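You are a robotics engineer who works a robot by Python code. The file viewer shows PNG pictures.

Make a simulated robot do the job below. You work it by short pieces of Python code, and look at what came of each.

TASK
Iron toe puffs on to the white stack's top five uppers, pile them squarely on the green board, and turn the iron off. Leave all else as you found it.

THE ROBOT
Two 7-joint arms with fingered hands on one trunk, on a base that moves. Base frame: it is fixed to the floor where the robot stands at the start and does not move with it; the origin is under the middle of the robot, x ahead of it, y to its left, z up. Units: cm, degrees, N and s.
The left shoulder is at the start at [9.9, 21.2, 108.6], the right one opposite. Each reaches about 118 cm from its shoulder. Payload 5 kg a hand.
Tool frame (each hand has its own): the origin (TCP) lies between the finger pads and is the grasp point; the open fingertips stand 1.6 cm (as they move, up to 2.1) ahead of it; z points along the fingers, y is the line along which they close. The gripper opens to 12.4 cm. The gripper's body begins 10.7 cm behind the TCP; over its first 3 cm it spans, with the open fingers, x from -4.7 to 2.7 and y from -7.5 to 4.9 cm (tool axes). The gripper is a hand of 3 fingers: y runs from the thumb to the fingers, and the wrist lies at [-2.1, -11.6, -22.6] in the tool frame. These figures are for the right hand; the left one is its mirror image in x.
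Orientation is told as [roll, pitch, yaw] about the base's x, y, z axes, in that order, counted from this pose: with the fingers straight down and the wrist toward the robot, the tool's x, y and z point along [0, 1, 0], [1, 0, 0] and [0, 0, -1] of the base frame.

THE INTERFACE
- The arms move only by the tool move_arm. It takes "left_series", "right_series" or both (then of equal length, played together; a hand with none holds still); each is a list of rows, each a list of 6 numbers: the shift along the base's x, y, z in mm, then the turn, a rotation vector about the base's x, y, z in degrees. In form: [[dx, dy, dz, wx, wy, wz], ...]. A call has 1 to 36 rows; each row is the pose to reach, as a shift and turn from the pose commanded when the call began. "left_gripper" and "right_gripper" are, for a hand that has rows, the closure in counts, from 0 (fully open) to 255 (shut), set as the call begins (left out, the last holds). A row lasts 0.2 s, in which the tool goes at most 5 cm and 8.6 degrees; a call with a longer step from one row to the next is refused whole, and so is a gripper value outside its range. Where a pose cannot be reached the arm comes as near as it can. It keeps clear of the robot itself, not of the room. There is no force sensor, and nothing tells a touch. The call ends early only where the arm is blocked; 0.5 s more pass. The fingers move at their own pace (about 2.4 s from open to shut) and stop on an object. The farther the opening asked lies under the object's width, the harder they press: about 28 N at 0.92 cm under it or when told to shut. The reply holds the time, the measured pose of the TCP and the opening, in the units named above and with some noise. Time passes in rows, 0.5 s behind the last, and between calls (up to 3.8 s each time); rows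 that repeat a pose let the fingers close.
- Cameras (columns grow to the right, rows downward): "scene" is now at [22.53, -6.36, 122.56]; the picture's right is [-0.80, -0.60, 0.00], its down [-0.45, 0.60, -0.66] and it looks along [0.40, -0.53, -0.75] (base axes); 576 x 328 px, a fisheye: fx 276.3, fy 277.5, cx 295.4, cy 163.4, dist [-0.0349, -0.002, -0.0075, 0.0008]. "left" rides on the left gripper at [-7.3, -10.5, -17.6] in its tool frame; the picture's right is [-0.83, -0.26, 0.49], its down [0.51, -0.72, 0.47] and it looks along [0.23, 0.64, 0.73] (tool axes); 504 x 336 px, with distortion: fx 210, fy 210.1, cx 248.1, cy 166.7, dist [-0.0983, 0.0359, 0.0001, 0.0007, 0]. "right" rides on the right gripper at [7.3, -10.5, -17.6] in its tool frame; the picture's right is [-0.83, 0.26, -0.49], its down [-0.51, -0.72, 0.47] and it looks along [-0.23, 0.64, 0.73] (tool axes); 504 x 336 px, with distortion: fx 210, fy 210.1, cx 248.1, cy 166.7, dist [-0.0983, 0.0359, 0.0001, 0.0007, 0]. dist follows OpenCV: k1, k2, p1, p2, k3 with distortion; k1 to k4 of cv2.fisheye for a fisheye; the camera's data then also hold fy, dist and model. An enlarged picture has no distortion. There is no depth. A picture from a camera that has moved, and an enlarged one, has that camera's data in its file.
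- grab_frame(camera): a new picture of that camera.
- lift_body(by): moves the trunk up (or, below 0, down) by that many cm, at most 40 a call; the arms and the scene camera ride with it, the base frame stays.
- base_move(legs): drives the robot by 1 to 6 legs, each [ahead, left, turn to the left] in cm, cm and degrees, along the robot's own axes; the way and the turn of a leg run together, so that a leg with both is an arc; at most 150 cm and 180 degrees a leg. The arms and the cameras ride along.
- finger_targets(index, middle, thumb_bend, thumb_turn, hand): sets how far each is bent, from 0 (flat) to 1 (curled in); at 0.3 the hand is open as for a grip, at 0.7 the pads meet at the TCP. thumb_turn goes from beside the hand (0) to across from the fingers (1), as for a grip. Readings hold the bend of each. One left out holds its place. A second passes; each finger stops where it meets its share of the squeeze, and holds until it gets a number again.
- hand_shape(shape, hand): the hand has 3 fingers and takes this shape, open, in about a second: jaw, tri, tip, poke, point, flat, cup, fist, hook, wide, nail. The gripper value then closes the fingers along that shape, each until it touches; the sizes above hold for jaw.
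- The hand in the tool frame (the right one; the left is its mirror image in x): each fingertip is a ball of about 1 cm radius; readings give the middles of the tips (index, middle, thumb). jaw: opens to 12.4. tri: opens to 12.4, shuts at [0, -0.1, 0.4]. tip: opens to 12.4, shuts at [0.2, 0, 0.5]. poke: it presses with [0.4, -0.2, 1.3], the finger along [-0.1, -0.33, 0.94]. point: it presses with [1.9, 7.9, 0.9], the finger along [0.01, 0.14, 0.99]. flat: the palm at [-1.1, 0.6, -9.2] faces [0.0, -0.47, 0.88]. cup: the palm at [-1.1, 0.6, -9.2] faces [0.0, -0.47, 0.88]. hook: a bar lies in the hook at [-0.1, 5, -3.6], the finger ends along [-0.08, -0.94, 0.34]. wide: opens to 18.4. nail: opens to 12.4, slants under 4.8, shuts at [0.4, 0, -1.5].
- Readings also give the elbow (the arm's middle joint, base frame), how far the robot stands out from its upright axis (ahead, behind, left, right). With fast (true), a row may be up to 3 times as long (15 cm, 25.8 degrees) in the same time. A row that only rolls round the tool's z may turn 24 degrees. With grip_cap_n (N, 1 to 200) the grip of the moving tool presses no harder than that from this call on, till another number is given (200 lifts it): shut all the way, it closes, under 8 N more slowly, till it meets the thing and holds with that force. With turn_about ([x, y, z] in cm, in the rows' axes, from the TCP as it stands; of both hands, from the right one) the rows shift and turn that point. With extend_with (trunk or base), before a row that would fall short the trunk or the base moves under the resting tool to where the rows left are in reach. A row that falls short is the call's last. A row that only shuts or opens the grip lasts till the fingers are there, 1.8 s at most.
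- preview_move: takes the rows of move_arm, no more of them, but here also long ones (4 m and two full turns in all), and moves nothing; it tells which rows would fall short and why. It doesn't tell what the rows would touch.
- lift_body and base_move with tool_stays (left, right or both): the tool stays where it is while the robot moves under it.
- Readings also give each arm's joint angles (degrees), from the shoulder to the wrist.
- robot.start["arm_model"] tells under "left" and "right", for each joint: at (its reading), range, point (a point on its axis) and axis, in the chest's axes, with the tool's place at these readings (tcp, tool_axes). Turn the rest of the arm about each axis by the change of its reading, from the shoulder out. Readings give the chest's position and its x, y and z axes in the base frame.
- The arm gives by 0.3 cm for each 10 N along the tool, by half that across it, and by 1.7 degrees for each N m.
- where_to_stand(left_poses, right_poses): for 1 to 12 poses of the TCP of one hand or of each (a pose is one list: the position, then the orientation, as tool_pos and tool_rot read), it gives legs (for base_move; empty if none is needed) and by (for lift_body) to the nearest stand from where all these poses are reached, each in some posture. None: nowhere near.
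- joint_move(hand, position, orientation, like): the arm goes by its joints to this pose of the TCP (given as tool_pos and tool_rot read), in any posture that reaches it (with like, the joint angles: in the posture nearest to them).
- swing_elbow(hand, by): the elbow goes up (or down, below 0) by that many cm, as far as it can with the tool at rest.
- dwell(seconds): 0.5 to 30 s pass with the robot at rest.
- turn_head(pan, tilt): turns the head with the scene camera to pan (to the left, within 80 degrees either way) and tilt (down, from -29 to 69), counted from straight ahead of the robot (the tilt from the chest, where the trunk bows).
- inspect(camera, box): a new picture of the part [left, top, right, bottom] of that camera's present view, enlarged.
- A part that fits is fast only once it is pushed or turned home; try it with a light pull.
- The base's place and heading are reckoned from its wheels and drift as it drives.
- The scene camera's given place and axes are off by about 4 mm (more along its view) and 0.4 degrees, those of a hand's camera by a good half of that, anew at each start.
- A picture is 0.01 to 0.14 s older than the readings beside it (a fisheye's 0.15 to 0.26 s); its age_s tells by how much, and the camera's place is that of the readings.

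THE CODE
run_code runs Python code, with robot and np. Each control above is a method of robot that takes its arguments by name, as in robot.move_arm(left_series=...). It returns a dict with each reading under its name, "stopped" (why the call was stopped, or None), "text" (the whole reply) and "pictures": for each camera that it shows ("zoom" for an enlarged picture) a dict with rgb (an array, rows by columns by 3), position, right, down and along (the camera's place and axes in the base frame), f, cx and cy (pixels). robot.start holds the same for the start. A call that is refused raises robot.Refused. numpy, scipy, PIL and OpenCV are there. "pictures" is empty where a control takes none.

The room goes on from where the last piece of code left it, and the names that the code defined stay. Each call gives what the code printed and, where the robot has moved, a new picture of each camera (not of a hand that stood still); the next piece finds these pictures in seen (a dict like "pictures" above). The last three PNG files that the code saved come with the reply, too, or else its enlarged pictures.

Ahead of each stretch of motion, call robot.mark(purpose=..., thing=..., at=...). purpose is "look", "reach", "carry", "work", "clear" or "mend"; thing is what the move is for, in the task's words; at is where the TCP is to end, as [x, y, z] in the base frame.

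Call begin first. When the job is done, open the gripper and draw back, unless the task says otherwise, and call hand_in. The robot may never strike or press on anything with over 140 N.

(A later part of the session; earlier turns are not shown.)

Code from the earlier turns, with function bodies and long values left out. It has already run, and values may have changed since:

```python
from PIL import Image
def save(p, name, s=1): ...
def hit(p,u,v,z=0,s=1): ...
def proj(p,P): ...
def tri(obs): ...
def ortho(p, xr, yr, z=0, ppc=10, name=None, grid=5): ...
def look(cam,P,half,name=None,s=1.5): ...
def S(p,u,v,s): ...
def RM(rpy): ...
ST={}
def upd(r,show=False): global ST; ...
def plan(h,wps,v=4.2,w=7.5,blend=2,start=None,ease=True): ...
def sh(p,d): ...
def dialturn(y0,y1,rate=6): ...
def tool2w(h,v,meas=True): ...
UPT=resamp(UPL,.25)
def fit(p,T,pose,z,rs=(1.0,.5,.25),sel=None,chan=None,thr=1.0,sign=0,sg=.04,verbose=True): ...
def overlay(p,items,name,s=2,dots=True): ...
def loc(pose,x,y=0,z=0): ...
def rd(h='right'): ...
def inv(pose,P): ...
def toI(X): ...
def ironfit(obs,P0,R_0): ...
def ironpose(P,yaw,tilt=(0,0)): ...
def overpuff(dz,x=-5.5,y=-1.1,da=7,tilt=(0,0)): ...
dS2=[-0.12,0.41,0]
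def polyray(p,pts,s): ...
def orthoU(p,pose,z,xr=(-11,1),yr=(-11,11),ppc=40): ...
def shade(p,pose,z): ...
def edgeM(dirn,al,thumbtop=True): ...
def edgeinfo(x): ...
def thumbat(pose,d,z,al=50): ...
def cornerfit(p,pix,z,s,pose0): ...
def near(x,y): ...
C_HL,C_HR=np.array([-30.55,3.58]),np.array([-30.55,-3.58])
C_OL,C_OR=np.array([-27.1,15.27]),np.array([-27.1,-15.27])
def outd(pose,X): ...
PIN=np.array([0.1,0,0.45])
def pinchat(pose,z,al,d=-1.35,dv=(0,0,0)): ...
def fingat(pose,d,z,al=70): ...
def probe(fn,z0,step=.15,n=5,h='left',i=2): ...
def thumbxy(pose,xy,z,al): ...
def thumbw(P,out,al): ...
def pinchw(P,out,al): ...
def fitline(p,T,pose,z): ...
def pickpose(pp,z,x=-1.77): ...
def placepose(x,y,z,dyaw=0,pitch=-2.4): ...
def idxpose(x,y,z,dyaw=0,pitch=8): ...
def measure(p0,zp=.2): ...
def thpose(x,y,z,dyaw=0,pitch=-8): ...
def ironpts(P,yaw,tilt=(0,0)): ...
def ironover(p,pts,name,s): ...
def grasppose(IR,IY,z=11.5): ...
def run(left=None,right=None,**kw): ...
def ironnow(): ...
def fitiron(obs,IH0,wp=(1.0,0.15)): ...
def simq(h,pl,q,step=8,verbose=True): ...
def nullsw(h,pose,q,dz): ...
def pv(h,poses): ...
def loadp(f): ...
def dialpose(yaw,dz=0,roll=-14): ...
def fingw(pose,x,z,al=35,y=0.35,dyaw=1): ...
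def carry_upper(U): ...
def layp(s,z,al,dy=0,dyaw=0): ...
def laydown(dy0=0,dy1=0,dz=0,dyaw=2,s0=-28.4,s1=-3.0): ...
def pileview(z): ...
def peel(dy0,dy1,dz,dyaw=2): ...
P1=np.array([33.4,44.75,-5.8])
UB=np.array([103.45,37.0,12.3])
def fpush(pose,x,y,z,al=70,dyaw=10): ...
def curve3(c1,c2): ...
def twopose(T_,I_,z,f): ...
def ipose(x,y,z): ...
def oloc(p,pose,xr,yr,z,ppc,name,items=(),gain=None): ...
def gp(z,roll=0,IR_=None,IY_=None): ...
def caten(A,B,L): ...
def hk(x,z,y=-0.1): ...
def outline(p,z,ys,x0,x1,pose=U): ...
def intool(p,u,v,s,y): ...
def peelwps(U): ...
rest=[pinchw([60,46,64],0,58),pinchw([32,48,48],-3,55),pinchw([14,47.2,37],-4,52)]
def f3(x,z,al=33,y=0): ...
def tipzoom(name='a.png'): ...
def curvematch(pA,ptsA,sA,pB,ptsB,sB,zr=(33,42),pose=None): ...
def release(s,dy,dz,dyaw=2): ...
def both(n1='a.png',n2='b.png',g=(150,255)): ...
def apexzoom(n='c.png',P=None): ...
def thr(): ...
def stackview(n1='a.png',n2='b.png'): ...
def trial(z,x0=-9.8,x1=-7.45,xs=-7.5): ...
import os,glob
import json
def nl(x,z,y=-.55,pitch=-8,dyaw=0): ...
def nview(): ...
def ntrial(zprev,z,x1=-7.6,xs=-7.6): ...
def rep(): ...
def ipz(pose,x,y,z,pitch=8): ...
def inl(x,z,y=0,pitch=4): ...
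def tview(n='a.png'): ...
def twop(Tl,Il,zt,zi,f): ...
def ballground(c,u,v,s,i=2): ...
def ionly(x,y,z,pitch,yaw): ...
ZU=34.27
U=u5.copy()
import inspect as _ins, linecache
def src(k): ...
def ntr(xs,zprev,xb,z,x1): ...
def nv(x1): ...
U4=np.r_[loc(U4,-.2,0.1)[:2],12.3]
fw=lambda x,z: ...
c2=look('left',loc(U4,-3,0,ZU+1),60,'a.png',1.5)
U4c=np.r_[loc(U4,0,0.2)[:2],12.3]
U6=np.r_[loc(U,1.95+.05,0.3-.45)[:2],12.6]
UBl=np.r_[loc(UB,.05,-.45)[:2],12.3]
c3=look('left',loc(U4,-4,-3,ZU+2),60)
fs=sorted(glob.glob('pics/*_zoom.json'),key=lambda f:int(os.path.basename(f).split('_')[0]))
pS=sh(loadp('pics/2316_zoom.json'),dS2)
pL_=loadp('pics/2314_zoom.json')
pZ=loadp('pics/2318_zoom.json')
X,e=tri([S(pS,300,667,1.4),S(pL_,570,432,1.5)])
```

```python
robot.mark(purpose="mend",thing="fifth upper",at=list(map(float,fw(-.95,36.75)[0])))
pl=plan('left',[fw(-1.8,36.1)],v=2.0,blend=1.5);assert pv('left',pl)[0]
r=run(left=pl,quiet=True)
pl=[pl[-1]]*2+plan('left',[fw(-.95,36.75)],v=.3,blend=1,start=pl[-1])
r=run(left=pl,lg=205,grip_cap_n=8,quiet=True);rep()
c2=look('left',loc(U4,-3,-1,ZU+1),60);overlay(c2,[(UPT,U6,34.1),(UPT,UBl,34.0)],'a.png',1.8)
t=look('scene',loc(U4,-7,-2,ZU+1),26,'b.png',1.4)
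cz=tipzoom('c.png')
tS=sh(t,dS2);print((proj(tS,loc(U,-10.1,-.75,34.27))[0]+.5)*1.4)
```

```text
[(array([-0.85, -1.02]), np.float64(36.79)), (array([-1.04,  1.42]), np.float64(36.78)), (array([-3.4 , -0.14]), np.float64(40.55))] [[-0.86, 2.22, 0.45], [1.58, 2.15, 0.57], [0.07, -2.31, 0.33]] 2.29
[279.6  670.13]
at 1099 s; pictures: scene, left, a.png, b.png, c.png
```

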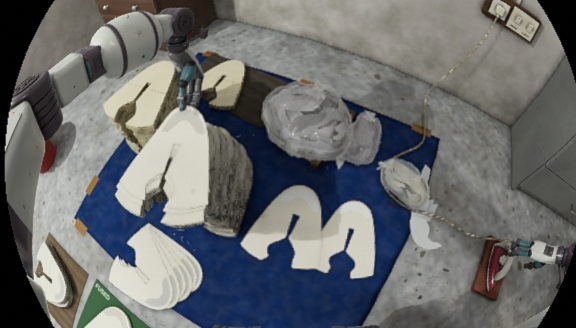

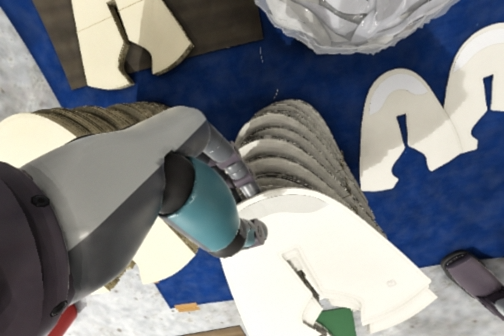

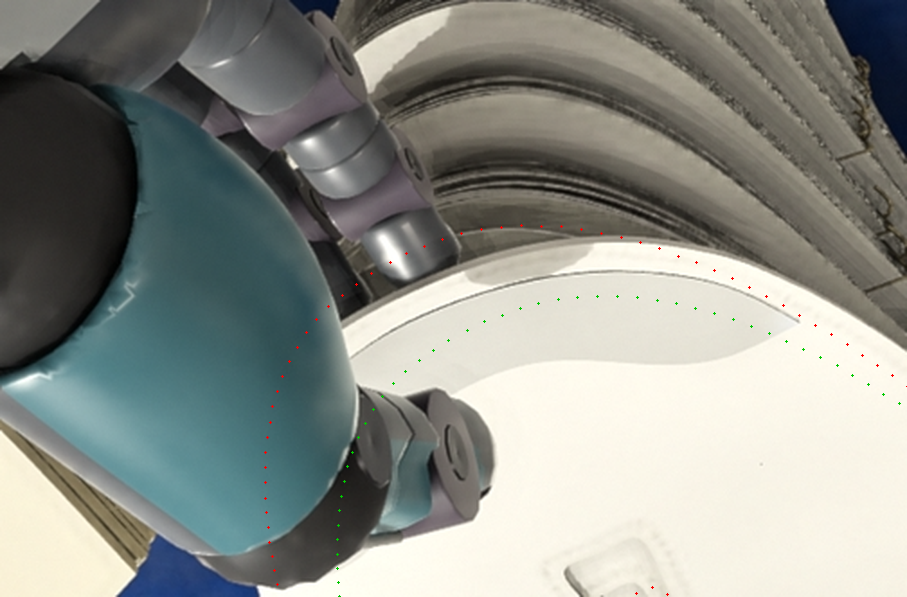

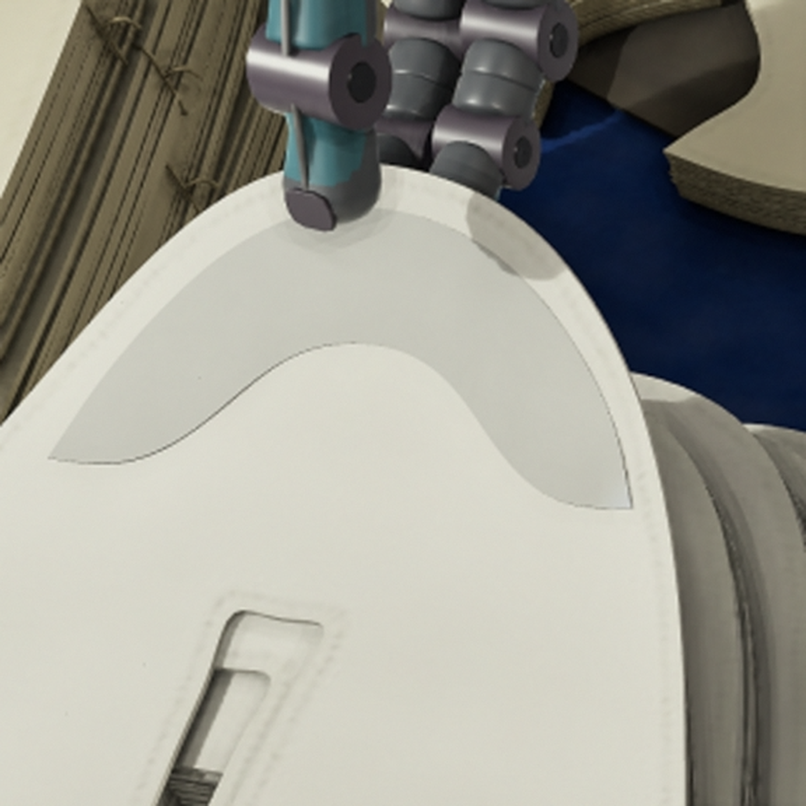

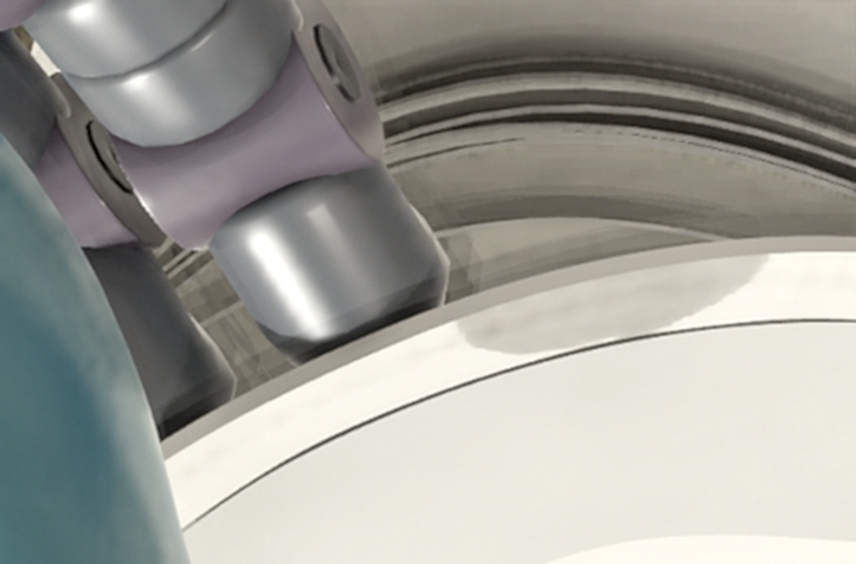

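```python
robot.mark(purpose="reach",thing="fifth upper",at=list(map(float,fw(-2.0,36.6)[0])))
L=plan('left',[fw(-1.4,36.5),fw(-2.0,36.6)],v=.35,blend=1)
r=run(left=L,quiet=True);rep()
c2=look('left',loc(U4,-3,-1,ZU+1),60);cz=tipzoom('c.png')
r=run(left=[L[-1]],lg=255,grip_cap_n=8,quiet=True);rep()
robot.mark(purpose="carry",thing="fifth upper",at=[31.6,45.2,4.0])
pl=plan('left',peelwps(U4c)[:1],v=3,blend=1.5);ok,rr=pv('left',plan('left',peelwps(U4c)+rest,v=4.2));assert ok
r=run(left=pl,quiet=True);rep()
c3=look('left',loc(U4,-4,-3,ZU+2),60);overlay(c3,[(UPT,U6,34.1),(UPT,UBl,34.0)],'a.png',1.8)
t=look('scene',loc(U4,-10,-2,ZU+3),36,'b.png',1.4)
tS=sh(t,dS2);print((proj(tS,loc(U,-10.1,-.75,34.27))[0]+.5)*1.4)
```

```text
[(array([-1.83, -0.91]), np.float64(36.55)), (array([-2.01,  1.53]), np.float64(36.54)), (array([-4.37, -0.03]), np.float64(40.31))] [[-0.86, 2.22, 0.45], [1.58, 2.15, 0.57], [0.07, -2.31, 0.33]] 2.29
[(array([-2.82, -0.98]), np.float64(37.74)), (array([-2.92,  1.53]), np.float64(37.78)), (array([-3.92, -0.09]), np.float64(39.4))] [[-0.92, 0.67, 0.59], [1.6, 0.61, 0.61], [0.0, -1.31, 0.51]] 0.03
[(array([-3.6 , -0.74]), np.float64(43.1)), (array([-3.38,  1.67]), np.float64(43.15)), (array([-4.46,  0.18]), np.float64(44.42))] [[-0.93, 0.41, 0.62], [1.48, 0.54, 0.4], [0.01, -1.15, 0.48]] 0.03
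[386.06 582.65]
at 1103 s; pictures: scene, left, c.png, a.png, b.png
```

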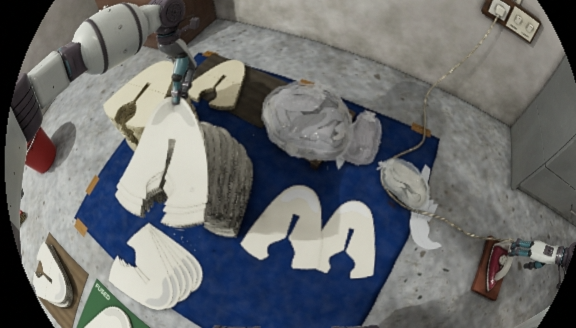

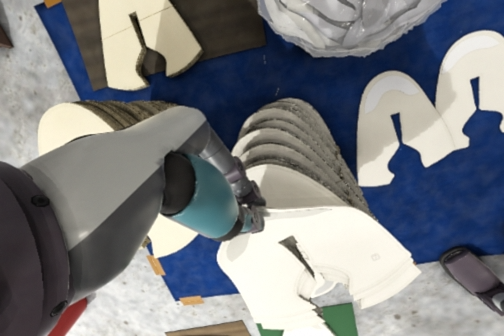

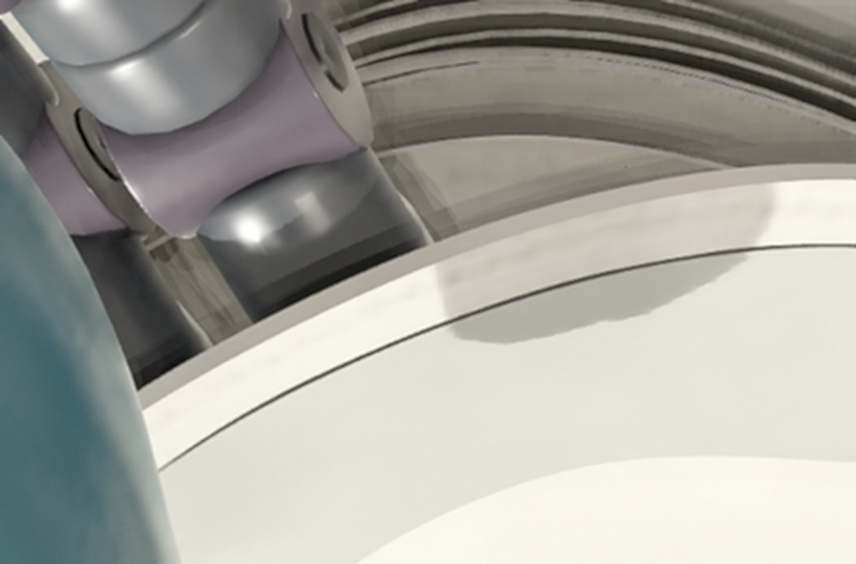

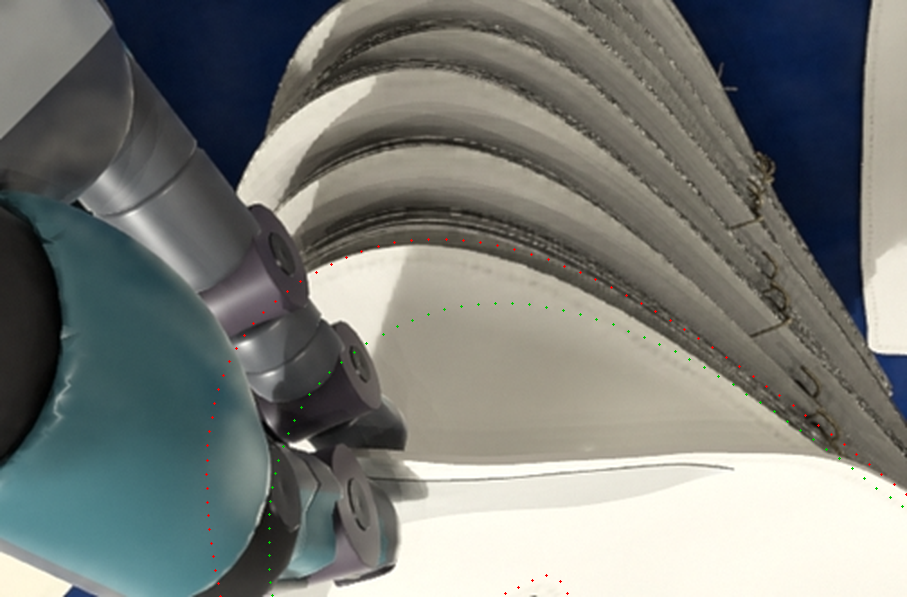

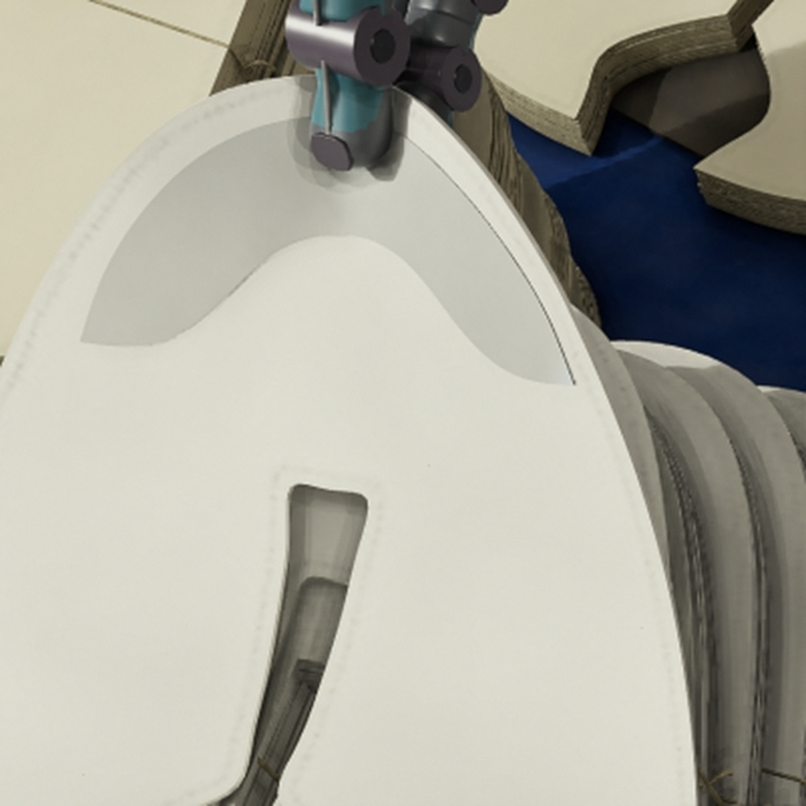

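```python
pl=plan('left',peelwps(U4c)[1:]+rest,v=4.2);ok,rr=pv('left',pl);print(ok,len(pl));assert ok
r=run(left=pl,quiet=True);print(rd('left'))
pL=look('left',[15,45,5],110,'c.png',1.5)
ps=look('scene',loc(U,-11,0,ZU),64);p=sh(ps,dS2)
oloc(p,UB,(-32,9),(-18,18),34.12,23,'b.png',[(UPT,(255,0,0))],gain=(60,255))
c5=look('left',[13,42,8],45,'a.png',1.8)
pin=tool2w('left',PIN)[0];print('pin',pin,inv(P1,pin[None]))
u6=fit(p,UPT,np.r_[loc(U,2,.3)[:2],12.6],34.12,rs=(.8,.4,.15));print('u6 vs bundle',inv(UB,u6[None]),u6[2]-UB[2])
```

```text
True 33
tcp [14.31, 47.06, 37.44] cmdz 37.35 rot [0.2, 37.8, -4.1] | idx [14.19 46.14 36.7 ] th [13.05 47.23 37.8 ] | tips [-0.93, 0.41, 0.62] [0.08, -1.22, 0.49] w 0.03
pin [14.04 47.18 37.08] [[-19.5    0.46]]
fit [105.76  38.81  13.76] n 532 / 532 inl 380 med 0.051
u6 vs bundle [[2.64 1.28]] 1.4586294295015652
at 1112 s; pictures: scene, left, c.png, b.png, a.png
```

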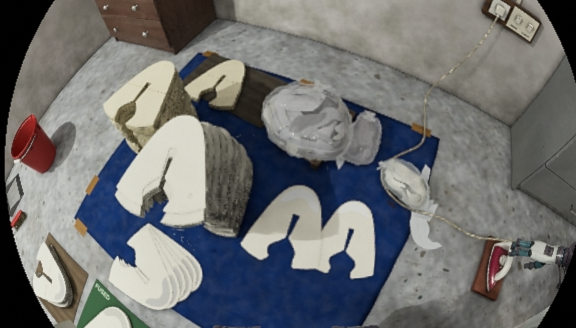

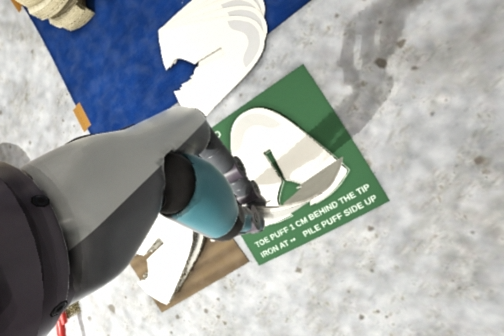

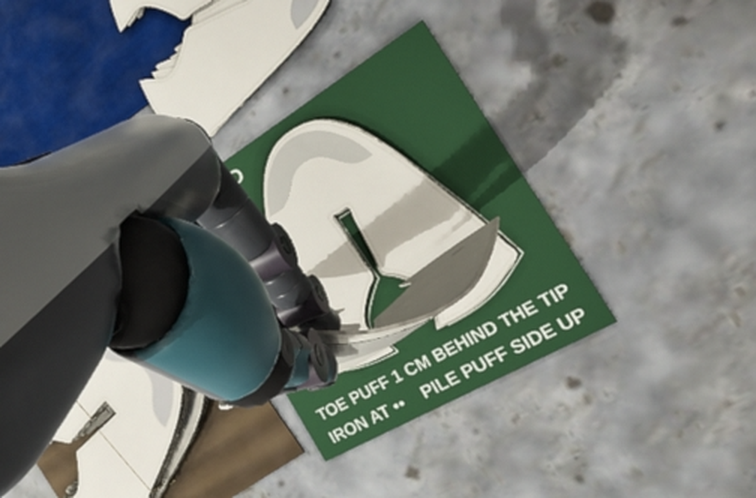

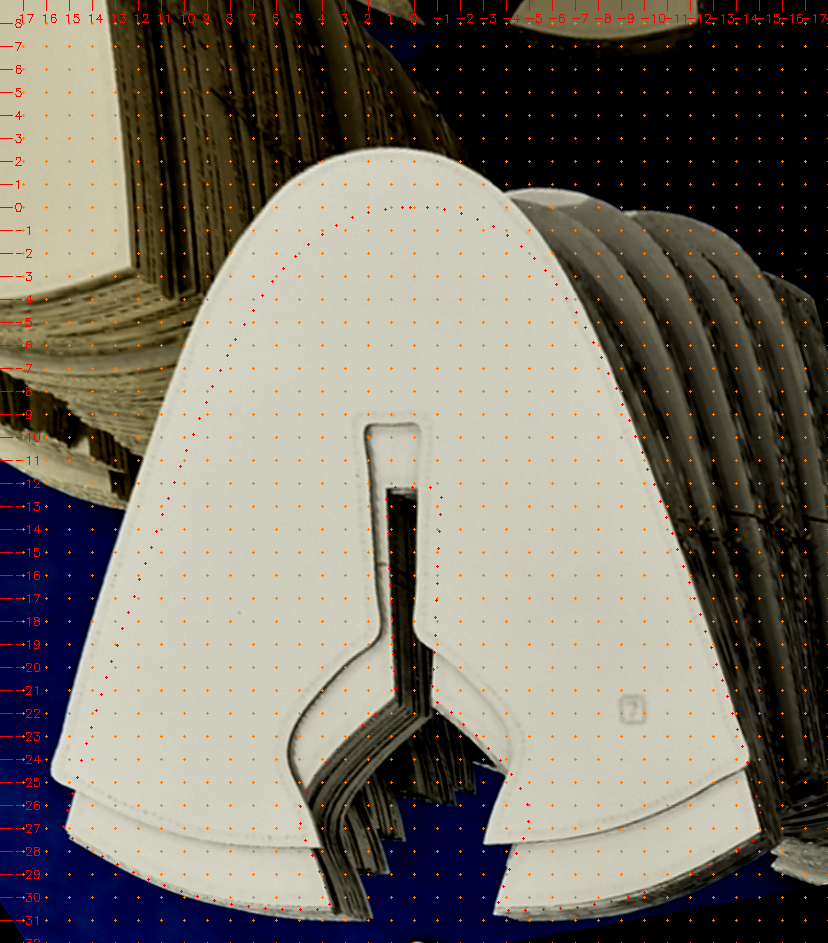

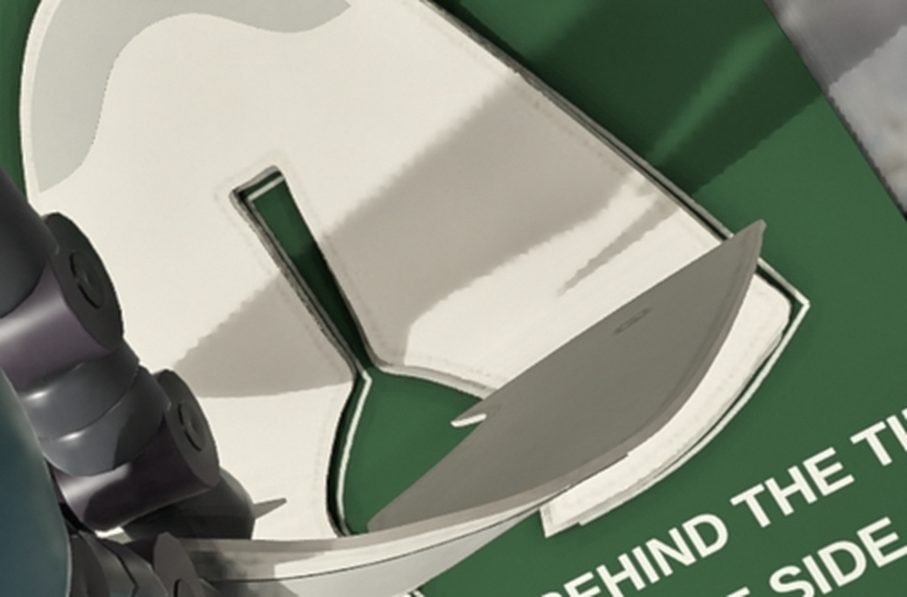

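```python
for z in (8.0,8.5,9,9.7): 
    R_=inv(P1,hit(c5,452,424,z,1.8)[None])[0];L_=inv(P1,hit(c5,286,500,z,1.8)[None])[0];print(z,R_,L_,(R_+L_)/2,np.linalg.norm(R_-L_))
for z in (11,12,13): print(z,inv(P1,hit(c5,762,220,z,1.8)[None]))
print(C_HL,C_HR,C_OR)
old=[f for f in sorted(glob.glob('pics/*_zoom.json'),key=lambda f:int(os.path.basename(f).split('_')[0])) if abs(json.load(open(f))['position'][2]-c5['position'][2])<1.0 and np.linalg.norm(np.array(json.load(open(f))['position'])-c5['position'])<1.2 and abs(json.load(open(f))['f']-c5['f'])<30]
print(old)
po=loadp(old[-2]) if len(old)>1 else None
if po:
    for z in (8.5,9,9.7):
        R_=inv(P1,hit(po,441,412,z,1.8)[None])[0];L_=inv(P1,hit(po,275,485,z,1.8)[None])[0];print('u4',z,R_,L_,(R_+L_)/2,np.linalg.norm(R_-L_))
    for z in (11,12,13): print(z,inv(P1,hit(po,743,190,z,1.8)[None]))
    save(po,'a.png',1.8)
oloc(pL,P1,(-34,3),(-18,18),1.15,24,'b.png',[(UPT,(255,0,0))],gain=(60,255))
```

```text
8.0 [-24.08  -2.68] [-23.79   4.  ] [-23.94   0.66] 6.688537812999982
8.5 [-24.01  -2.73] [-23.72   3.89] [-23.86   0.58] 6.6212757674147085
9 [-23.93  -2.77] [-23.65   3.78] [-23.79   0.5 ] 6.55401372182943
9.7 [-23.83  -2.83] [-23.55   3.62] [-23.69   0.4 ] 6.459846858010045
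11 [[-22.36 -14.61]]
12 [[-22.24 -14.44]]
13 [[-22.11 -14.28]]
[-30.55   3.58] [-30.55  -3.58] [-27.1  -15.27]
['pics/1535_zoom.json', 'pics/1537_zoom.json', 'pics/1931_zoom.json', 'pics/2363_zoom.json']
u4 8.5 [-23.45  -2.56] [-23.08   3.99] [-23.26   0.71] 6.565823998573513
u4 9 [-23.37  -2.61] [-23.01   3.88] [-23.19   0.64] 6.498975861752362
u4 9.7 [-23.28  -2.67] [-22.92   3.73] [-23.1    0.53] 6.405388470202751
11 [[-21.17 -14.49]]
12 [[-21.07 -14.33]]
13 [[-20.97 -14.16]]
at 1112 s; pictures: a.png, b.png
```

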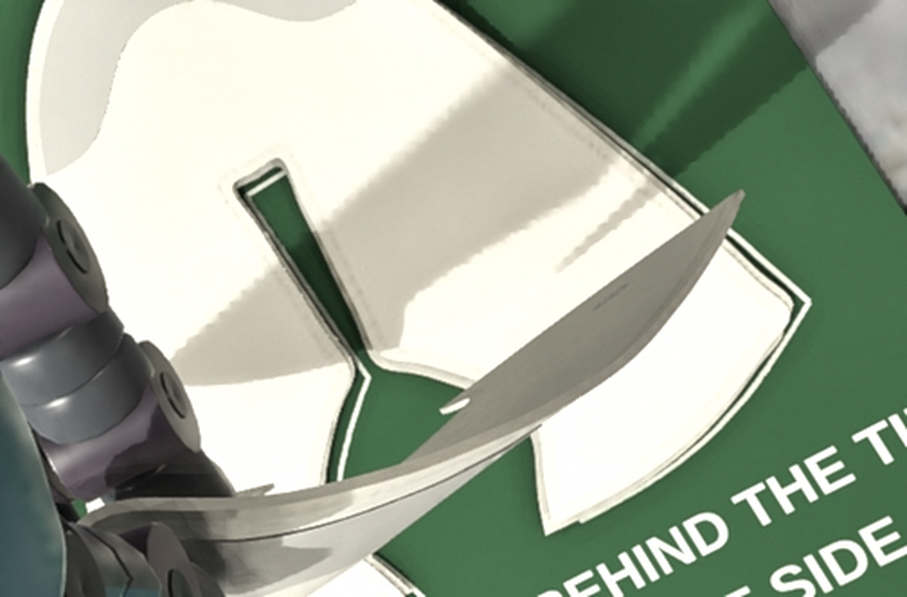

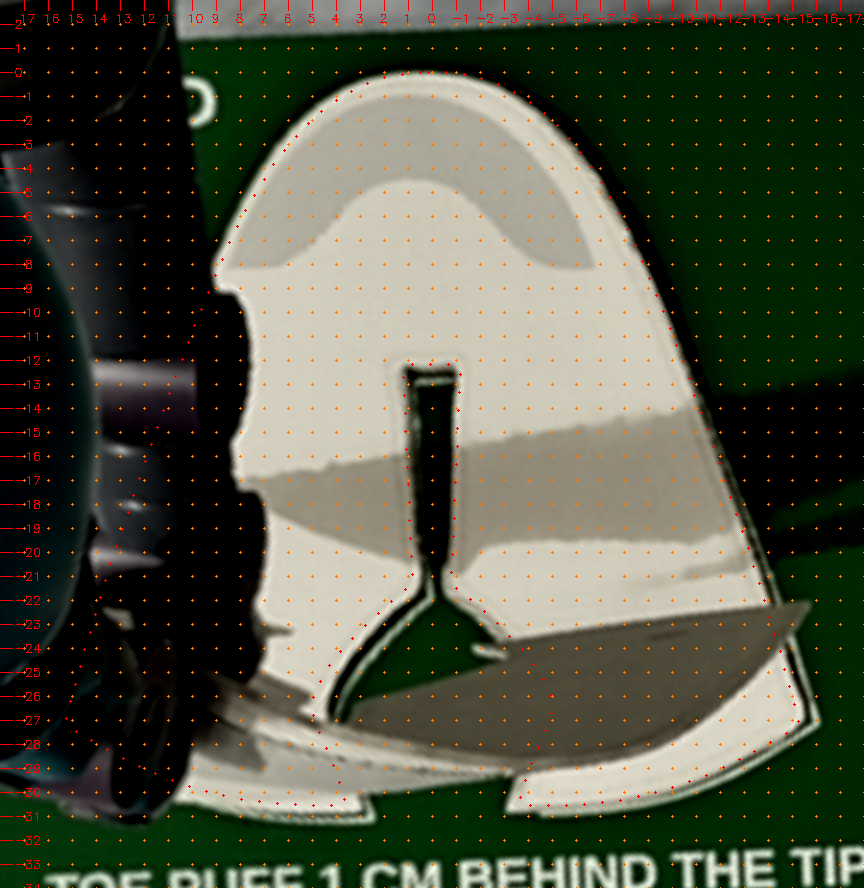

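```python
r=laydown(0.05,-0.2,.6,s1=-3.4)
pL=pileview(1.3)
oloc(pL,P1,(-34,3),(-18,18),1.3,24,'a.png',[(UPT,(255,0,0))],gain=(60,255))
```

```text
left t 1119.5 pos [30.16, 44.75, 3.69] rot [0.7, 60.6, -3.2] | cmd [30.38 44.77  3.82] [-0.  61.  -3.8] | w 0.03 tips [[-0.93, 0.41, 0.62], [1.58, 0.31, 0.38], [0.08, -1.22, 0.49]] q [81.1, 69.7, -122.1, 78.9, 65.6, -29.1, 9.7] elb [41.19, 45.92, 69.04]
at 1120 s; pictures: scene, left, b.png, a.png
```

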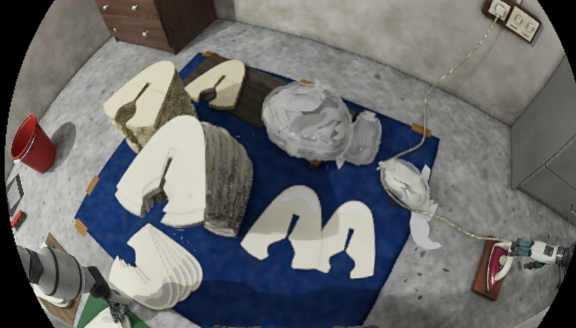

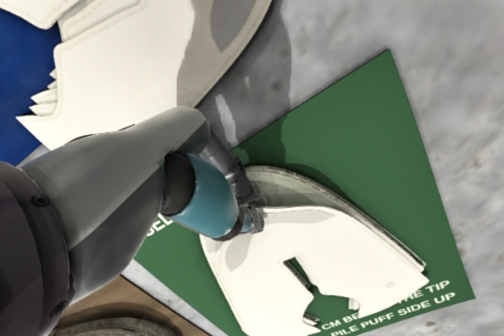

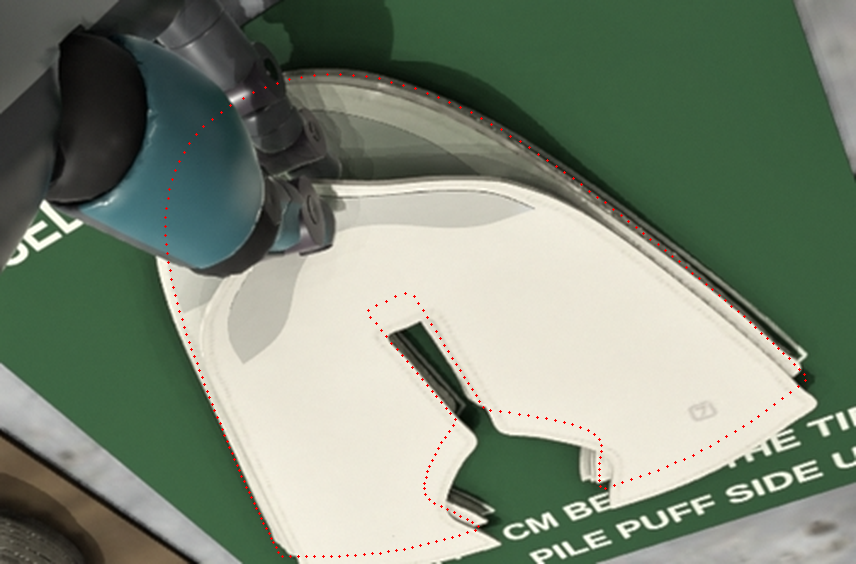

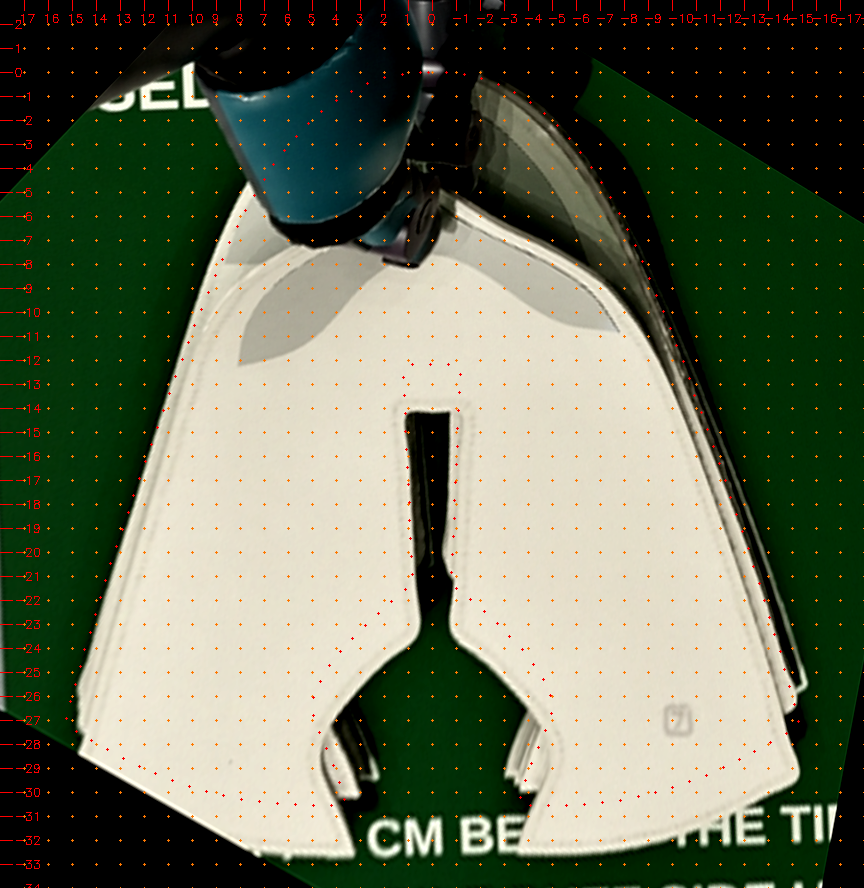

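```python
r=run(left=plan('left',[layp(-1.4,3.55,29,-.25,2)],v=.45,blend=1),quiet=True)
pL=pileview(1.3);oloc(pL,P1,(-34,3),(-18,18),1.3,24,'b.png',[(UPT,(255,0,0))],gain=(60,255))
robot.mark(purpose="clear",thing="fifth upper",at=list(map(float,layp(2,22,52)[0])))
r=upd(robot.finger_targets(thumb_bend=0.55,hand='left'))
wps=[(*layp(2.2,3.75,29,-.25,2),1.2),layp(4.2,8,35,.1,2),layp(2,22,52,.1,2)]
pl=plan('left',wps,v=3,blend=1.5);assert pv('left',pl)[0]
r=run(left=pl,quiet=True)
pL=look('left',loc(P1,-16,0,1.3),125)
oloc(pL,P1,(-34,3),(-18,18),1.3,24,'a.png',[(UPT,(255,0,0))],gain=(60,255))
c=look('left',loc(P1,-3,0,1),45,'c.png',1.6)
```

```text
at 1125 s; pictures: scene, left, b.png, a.png, c.png
```

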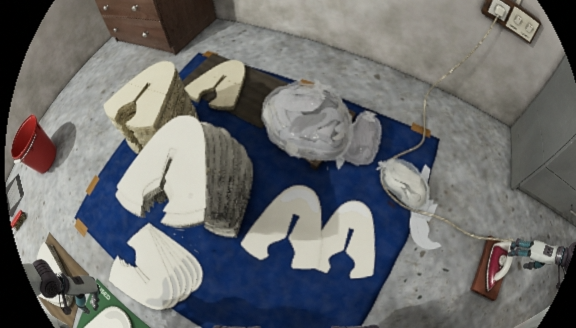

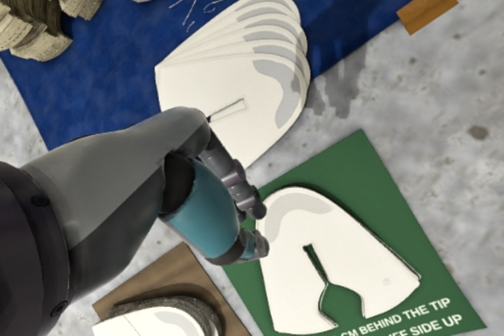

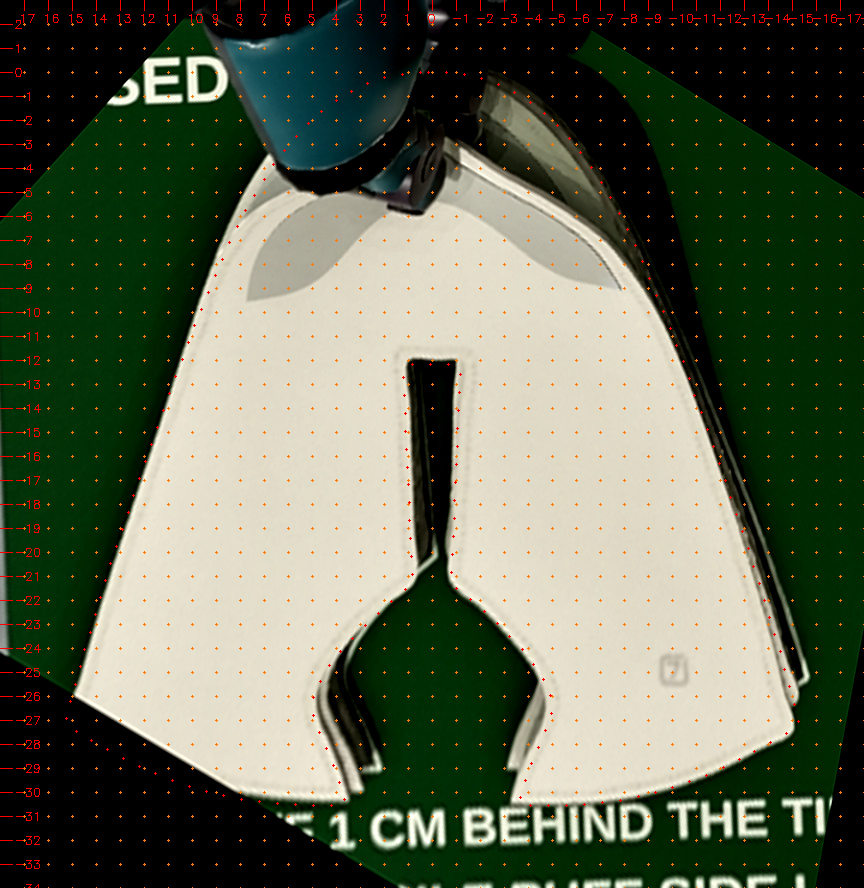

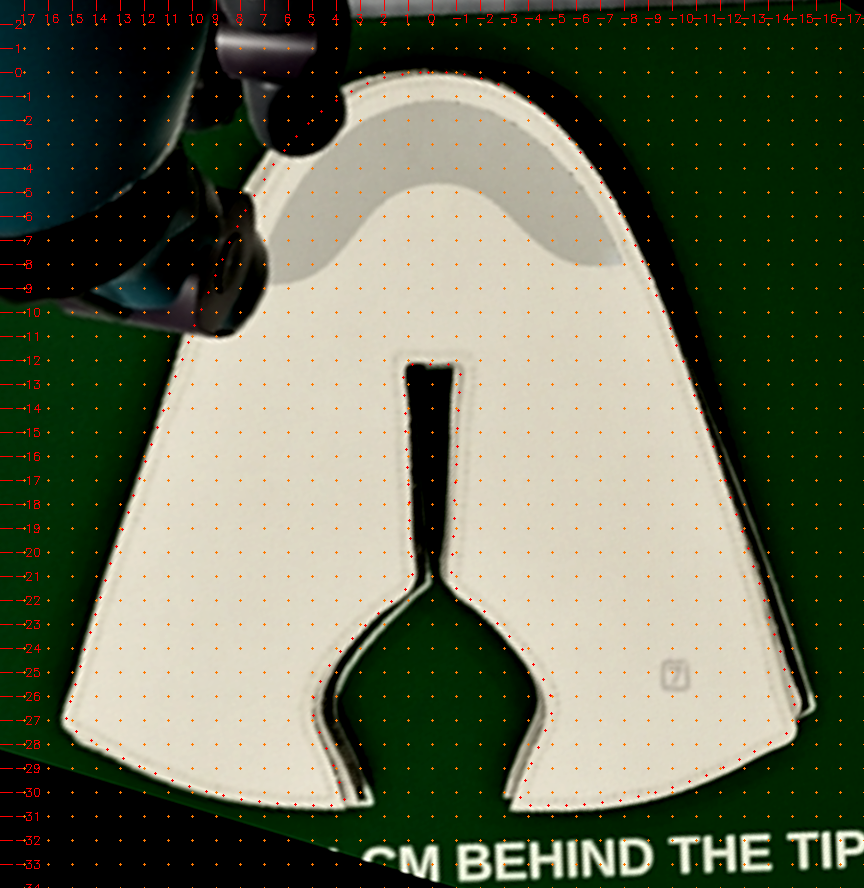

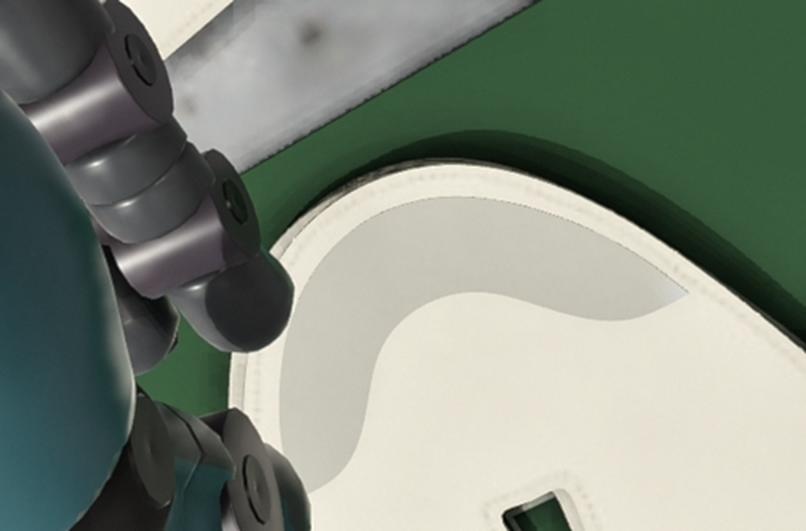

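```python
print(robot.start['arm_model']['right']['range'])
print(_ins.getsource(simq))
fs=sorted(glob.glob('pics/*_zoom.json'),key=lambda f:int(os.path.basename(f).split('_')[0]))
for f in fs[:60]:
    d=json.load(open(f));print(f,np.round(d['position'],1),round(d['f']),end=' | ')
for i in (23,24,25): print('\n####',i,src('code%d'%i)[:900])
q=np.array(ST['right_joint angles']);print(q,ST['right_tool_pos'],ST['right_tool_rot'])
```

```text
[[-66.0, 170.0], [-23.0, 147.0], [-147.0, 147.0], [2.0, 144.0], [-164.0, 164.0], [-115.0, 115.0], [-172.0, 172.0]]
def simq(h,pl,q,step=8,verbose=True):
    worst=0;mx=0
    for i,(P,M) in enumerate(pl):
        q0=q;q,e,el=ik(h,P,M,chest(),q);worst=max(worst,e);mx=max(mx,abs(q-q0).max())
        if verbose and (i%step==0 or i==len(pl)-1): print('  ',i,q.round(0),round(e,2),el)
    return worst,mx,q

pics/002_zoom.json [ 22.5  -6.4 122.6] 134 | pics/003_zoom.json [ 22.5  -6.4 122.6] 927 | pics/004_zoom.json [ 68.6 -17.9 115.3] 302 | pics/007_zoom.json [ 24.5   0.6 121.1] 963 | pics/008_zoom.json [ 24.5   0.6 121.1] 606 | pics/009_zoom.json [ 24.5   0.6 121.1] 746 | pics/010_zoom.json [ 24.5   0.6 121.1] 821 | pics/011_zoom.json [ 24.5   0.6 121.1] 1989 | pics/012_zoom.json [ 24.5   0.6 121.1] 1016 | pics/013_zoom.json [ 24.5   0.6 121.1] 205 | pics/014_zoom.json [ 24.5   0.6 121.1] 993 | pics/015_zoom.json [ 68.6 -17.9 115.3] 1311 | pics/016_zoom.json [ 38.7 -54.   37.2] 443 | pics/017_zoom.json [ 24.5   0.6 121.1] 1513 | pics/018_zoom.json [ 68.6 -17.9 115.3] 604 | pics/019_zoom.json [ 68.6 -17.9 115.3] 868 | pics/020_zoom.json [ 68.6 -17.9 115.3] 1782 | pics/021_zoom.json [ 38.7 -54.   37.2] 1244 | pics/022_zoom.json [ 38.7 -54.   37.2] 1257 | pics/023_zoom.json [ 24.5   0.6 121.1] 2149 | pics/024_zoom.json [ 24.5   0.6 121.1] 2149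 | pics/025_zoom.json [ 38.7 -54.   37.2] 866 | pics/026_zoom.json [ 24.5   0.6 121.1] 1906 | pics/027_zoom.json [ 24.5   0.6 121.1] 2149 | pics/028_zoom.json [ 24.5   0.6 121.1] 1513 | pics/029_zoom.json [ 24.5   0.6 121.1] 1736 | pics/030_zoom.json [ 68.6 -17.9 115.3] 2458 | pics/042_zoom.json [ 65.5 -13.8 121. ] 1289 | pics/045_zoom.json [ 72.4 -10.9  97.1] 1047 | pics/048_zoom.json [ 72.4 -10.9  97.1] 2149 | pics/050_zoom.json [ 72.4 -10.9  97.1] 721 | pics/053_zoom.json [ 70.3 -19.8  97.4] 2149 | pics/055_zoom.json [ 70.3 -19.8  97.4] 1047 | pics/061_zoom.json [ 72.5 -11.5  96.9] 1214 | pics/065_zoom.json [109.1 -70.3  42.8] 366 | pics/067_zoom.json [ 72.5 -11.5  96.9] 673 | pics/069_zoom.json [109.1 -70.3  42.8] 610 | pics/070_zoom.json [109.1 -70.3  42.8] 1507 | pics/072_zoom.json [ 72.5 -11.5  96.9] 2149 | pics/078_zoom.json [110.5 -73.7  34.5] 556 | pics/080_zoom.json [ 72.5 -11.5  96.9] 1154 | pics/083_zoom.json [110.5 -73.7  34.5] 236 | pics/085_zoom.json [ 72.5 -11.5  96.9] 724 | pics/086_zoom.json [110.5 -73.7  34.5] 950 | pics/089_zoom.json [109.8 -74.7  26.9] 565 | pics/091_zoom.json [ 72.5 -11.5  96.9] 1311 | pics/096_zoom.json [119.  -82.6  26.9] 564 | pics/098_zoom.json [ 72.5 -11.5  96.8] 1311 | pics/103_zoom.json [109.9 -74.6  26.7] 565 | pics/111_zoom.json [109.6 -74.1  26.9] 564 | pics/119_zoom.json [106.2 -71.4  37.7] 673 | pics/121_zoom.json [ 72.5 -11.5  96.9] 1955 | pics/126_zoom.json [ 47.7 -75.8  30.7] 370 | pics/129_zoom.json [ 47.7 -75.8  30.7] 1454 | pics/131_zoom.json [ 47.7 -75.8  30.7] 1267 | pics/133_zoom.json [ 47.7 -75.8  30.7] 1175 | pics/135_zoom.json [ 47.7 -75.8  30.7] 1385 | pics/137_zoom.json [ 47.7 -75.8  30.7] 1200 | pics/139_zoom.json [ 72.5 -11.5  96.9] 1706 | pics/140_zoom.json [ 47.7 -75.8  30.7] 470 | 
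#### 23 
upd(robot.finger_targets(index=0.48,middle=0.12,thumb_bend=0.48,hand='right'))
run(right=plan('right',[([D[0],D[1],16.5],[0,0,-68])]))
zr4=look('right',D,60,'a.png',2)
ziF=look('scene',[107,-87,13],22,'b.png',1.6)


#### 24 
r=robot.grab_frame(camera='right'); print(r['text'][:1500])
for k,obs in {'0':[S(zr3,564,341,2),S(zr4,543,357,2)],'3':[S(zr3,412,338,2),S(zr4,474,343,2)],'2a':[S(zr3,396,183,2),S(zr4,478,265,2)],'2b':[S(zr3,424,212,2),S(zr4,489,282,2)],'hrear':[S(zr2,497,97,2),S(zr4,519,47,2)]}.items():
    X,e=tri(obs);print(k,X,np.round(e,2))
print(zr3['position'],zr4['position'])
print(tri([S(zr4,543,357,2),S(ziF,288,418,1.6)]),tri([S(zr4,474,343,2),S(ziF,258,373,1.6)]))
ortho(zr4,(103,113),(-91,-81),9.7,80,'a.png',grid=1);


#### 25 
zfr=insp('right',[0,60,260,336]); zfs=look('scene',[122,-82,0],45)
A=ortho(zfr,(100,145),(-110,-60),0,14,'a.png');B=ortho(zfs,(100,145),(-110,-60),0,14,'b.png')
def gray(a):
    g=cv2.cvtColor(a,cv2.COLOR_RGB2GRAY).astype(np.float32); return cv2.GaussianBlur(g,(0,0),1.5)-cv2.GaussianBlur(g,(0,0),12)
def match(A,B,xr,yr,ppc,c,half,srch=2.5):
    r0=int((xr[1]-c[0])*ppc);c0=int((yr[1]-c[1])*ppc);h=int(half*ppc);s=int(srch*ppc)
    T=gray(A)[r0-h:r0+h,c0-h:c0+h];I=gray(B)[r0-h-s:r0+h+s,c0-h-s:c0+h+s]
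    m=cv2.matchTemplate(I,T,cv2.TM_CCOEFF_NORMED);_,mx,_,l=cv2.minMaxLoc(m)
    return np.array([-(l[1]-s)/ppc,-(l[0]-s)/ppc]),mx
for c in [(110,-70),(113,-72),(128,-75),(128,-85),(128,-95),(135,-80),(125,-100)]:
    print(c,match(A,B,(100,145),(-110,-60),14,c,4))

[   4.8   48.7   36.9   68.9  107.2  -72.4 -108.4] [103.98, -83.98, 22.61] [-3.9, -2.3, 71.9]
at 1125 s; pictures: none, as the robot has not moved
```

```python
ims=[]
for n in (80,91,98,121):
    p=loadp('pics/%03d_zoom.json'%n);ims.append(np.array(Image.fromarray(p['rgb'].astype(np.uint8)).resize((500,500))))
Image.fromarray(np.vstack([np.hstack(ims[:2]),np.hstack(ims[2:])])).save('a.png')
ims=[]
for n in (89,103,111,119):
    p=loadp('pics/%03d_zoom.json'%n);ims.append(ortho(p,(102,113),(-92,-81),8.9,42,grid=1))
Image.fromarray(np.vstack([np.hstack(ims[:2]),np.hstack(ims[2:])])).save('b.png')
DC=np.array([107.4,-87.2,8.6])
def dialpose(yaw,dz=0,roll=0):
    M=RM([roll,0,yaw]); return (DC-M@np.array([0.72,-0.15,0.5])+[0,0,dz],M)
for mid in ([[104,-84,24],[0,0,0]],[[98,-82,24],[0,0,0]]):
    pl=plan('right',[tuple(mid),dialpose(-70,13),dialpose(-128,8),dialpose(-128)],v=3)+dialturn(-128,-68)
    ok,rr=pv('right',pl);print(ok,rr['text'][:500]);simq('right',pl,q,4)
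pl=plan('right',[dialpose(53,10),dialpose(53)],v=3)+dialturn(53,113)
ok,rr=pv('right',pl);print(ok,rr['text'][:500]);simq('right',pl,q,3)
```

```text
False right hand would fall short: row 19 (row 19: the arm is stretched; short by 0.2 cm and 253.0 degrees; another posture of the arm reaches the last pose; with extend_with the robot looks for a place from which the rows are in reach)
right fingertips at the last pose, as now bent (base frame): [[109.4, -92.0, 8.3], [107.1, -92.9, 8.3], [104.6, -82.4, 8.5]]
   0 [   4.   48.   38.   70.  107.  -71. -106.] 0.0 [ 63.28 -78.61  62.36]
   4 [ -1.  43.  42.  79. 103. -55. -81.] 0.0 [ 57.79 -77.73  62.07]
   8 [ -9.  41.  41.  89.  88. -35. -41.] 0.02 [ 53.94 -78.17  64.53]
   12 [ -3.  35.  42.  96.  47. -38.  12.] 0.0 [ 51.82 -74.67  60.  ]
   16 [ 12.  25.  46.  97.  19. -56.  39.] 0.0 [ 54.09 -66.63  50.44]
   20 [ 25.  21.  48.  94.  -1. -73.  59.] 0.0 [ 60.47 -60.55  44.88]
   24 [ 37.  18.  49.  86. -17. -86.  79.] 0.0 [ 67.88 -55.62  42.18]
   28 [ 47.  19.  52.  74. -25. -93.  96.] 0.0 [ 74.78 -53.08  42.04]
   32 [ 47.  19.  51.  66. -25. -85.  98.] 0.0 [ 75.18 -53.14  42.14]
   36 [ 38.  18.  47.  73. -18. -73.  83.] 0.0 [ 68.99 -54.88  41.94]
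   40 [ 29.  20.  43.  77.  -7. -59.  66.] 0.0 [ 63.25 -58.72  43.63]
   42 [ 26.  22.  41.  77.  -2. -54.  60.] 0.0 [ 61.8  -60.43  44.66]
False right hand would fall short: row 19, 20, 21, 22 (row 19: the arm is stretched; short by 0.2 cm and 253.0 degrees; another posture of the arm reaches the last pose; with extend_with the robot looks for a place from which the rows are in reach)
right fingertips at the last pose, as now bent (base frame): [[109.4, -92.0, 8.3], [107.1, -92.9, 8.3], [104.6, -82.4, 8.5]]
   0 [   4.   48.   38.   70.  107.  -71. -106.] 0.0 [ 63.09 -78.61  62.37]
   4 [ -4.  40.  43.  82. 103. -54. -81.] 0.0 [ 55.32 -77.32  62.35]
   8 [-12.  36.  43.  95.  86. -34. -41.] 0.02 [ 49.25 -76.8   65.07]
   12 [ -5.  28.  45. 101.  46. -39.   9.] 0.0 [ 47.17 -71.78  58.97]
   16 [ 12.  21.  49. 100.  18. -57.  35.] 0.0 [ 52.48 -63.94  48.93]
   20 [ 28.  18.  51.  94.  -4. -73.  55.] 0.0 [ 61.39 -58.33  43.6 ]
   24 [ 40.  16.  52.  86. -20. -85.  76.] 0.0 [ 69.01 -53.49  41.41]
   28 [ 49.  17.  55.  74. -29. -91.  94.] 0.0 [ 75.88 -51.33  41.68]
   32 [ 49.  18.  54.  66. -29. -83.  96.] 0.0 [ 76.12 -51.58  41.81]
   36 [ 41.  16.  50.  73. -22. -72.  80.] 0.0 [ 69.89 -53.04  41.32]
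   40 [ 31.  18.  46.  77.  -9. -59.  62.] 0.0 [ 63.93 -56.78  42.68]
   42 [ 28.  19.  45.  77.  -4. -54.  56.] 0.0 [ 62.36 -58.52  43.6 ]
False right hand would fall short: row 13, 14, 15, 16, 17, 18, 19 (row 13: the arm is stretched; short by 0.1 cm and 3.0 degrees; the last pose is in reach with the trunk moved by -5.0 cm; with extend_with the robot looks for a place from which the rows are in reach)
right fingertips at the last pose, as now bent (base frame): [[105.0, -82.2, 8.3], [107.3, -81.2, 8.3], [109.9, -91.6, 8.5]]
   0 [   5.   49.   37.   68.  107.  -72. -107.] 0.01 [ 64.15 -78.56  62.19]
   3 [ 15.  50.  30.  56. 106. -66. -99.] 0.0 [ 68.85 -76.96  59.74]
   6 [  30.   48.   22.   38.  104.  -66. -109.] 0.01 [ 74.59 -73.24  55.97]
   9 [  37.   49.   18.   29.  102.  -72. -118.] 0.02 [ 78.5  -72.15  56.08]
   12 [  55.   52.    7.    9.   94.  -82. -140.] 0.35 [ 87.76 -69.14  58.08]
   15 [  54.   52.    0.   15.   91.  -86. -150.] 1.39 [ 87.44 -69.26  57.96]
   18 [  56.   52.   -4.   16.   86.  -89. -159.] 1.66 [ 88.3  -68.73  58.04]
at 1125 s; pictures: scene, a.png, b.png
```

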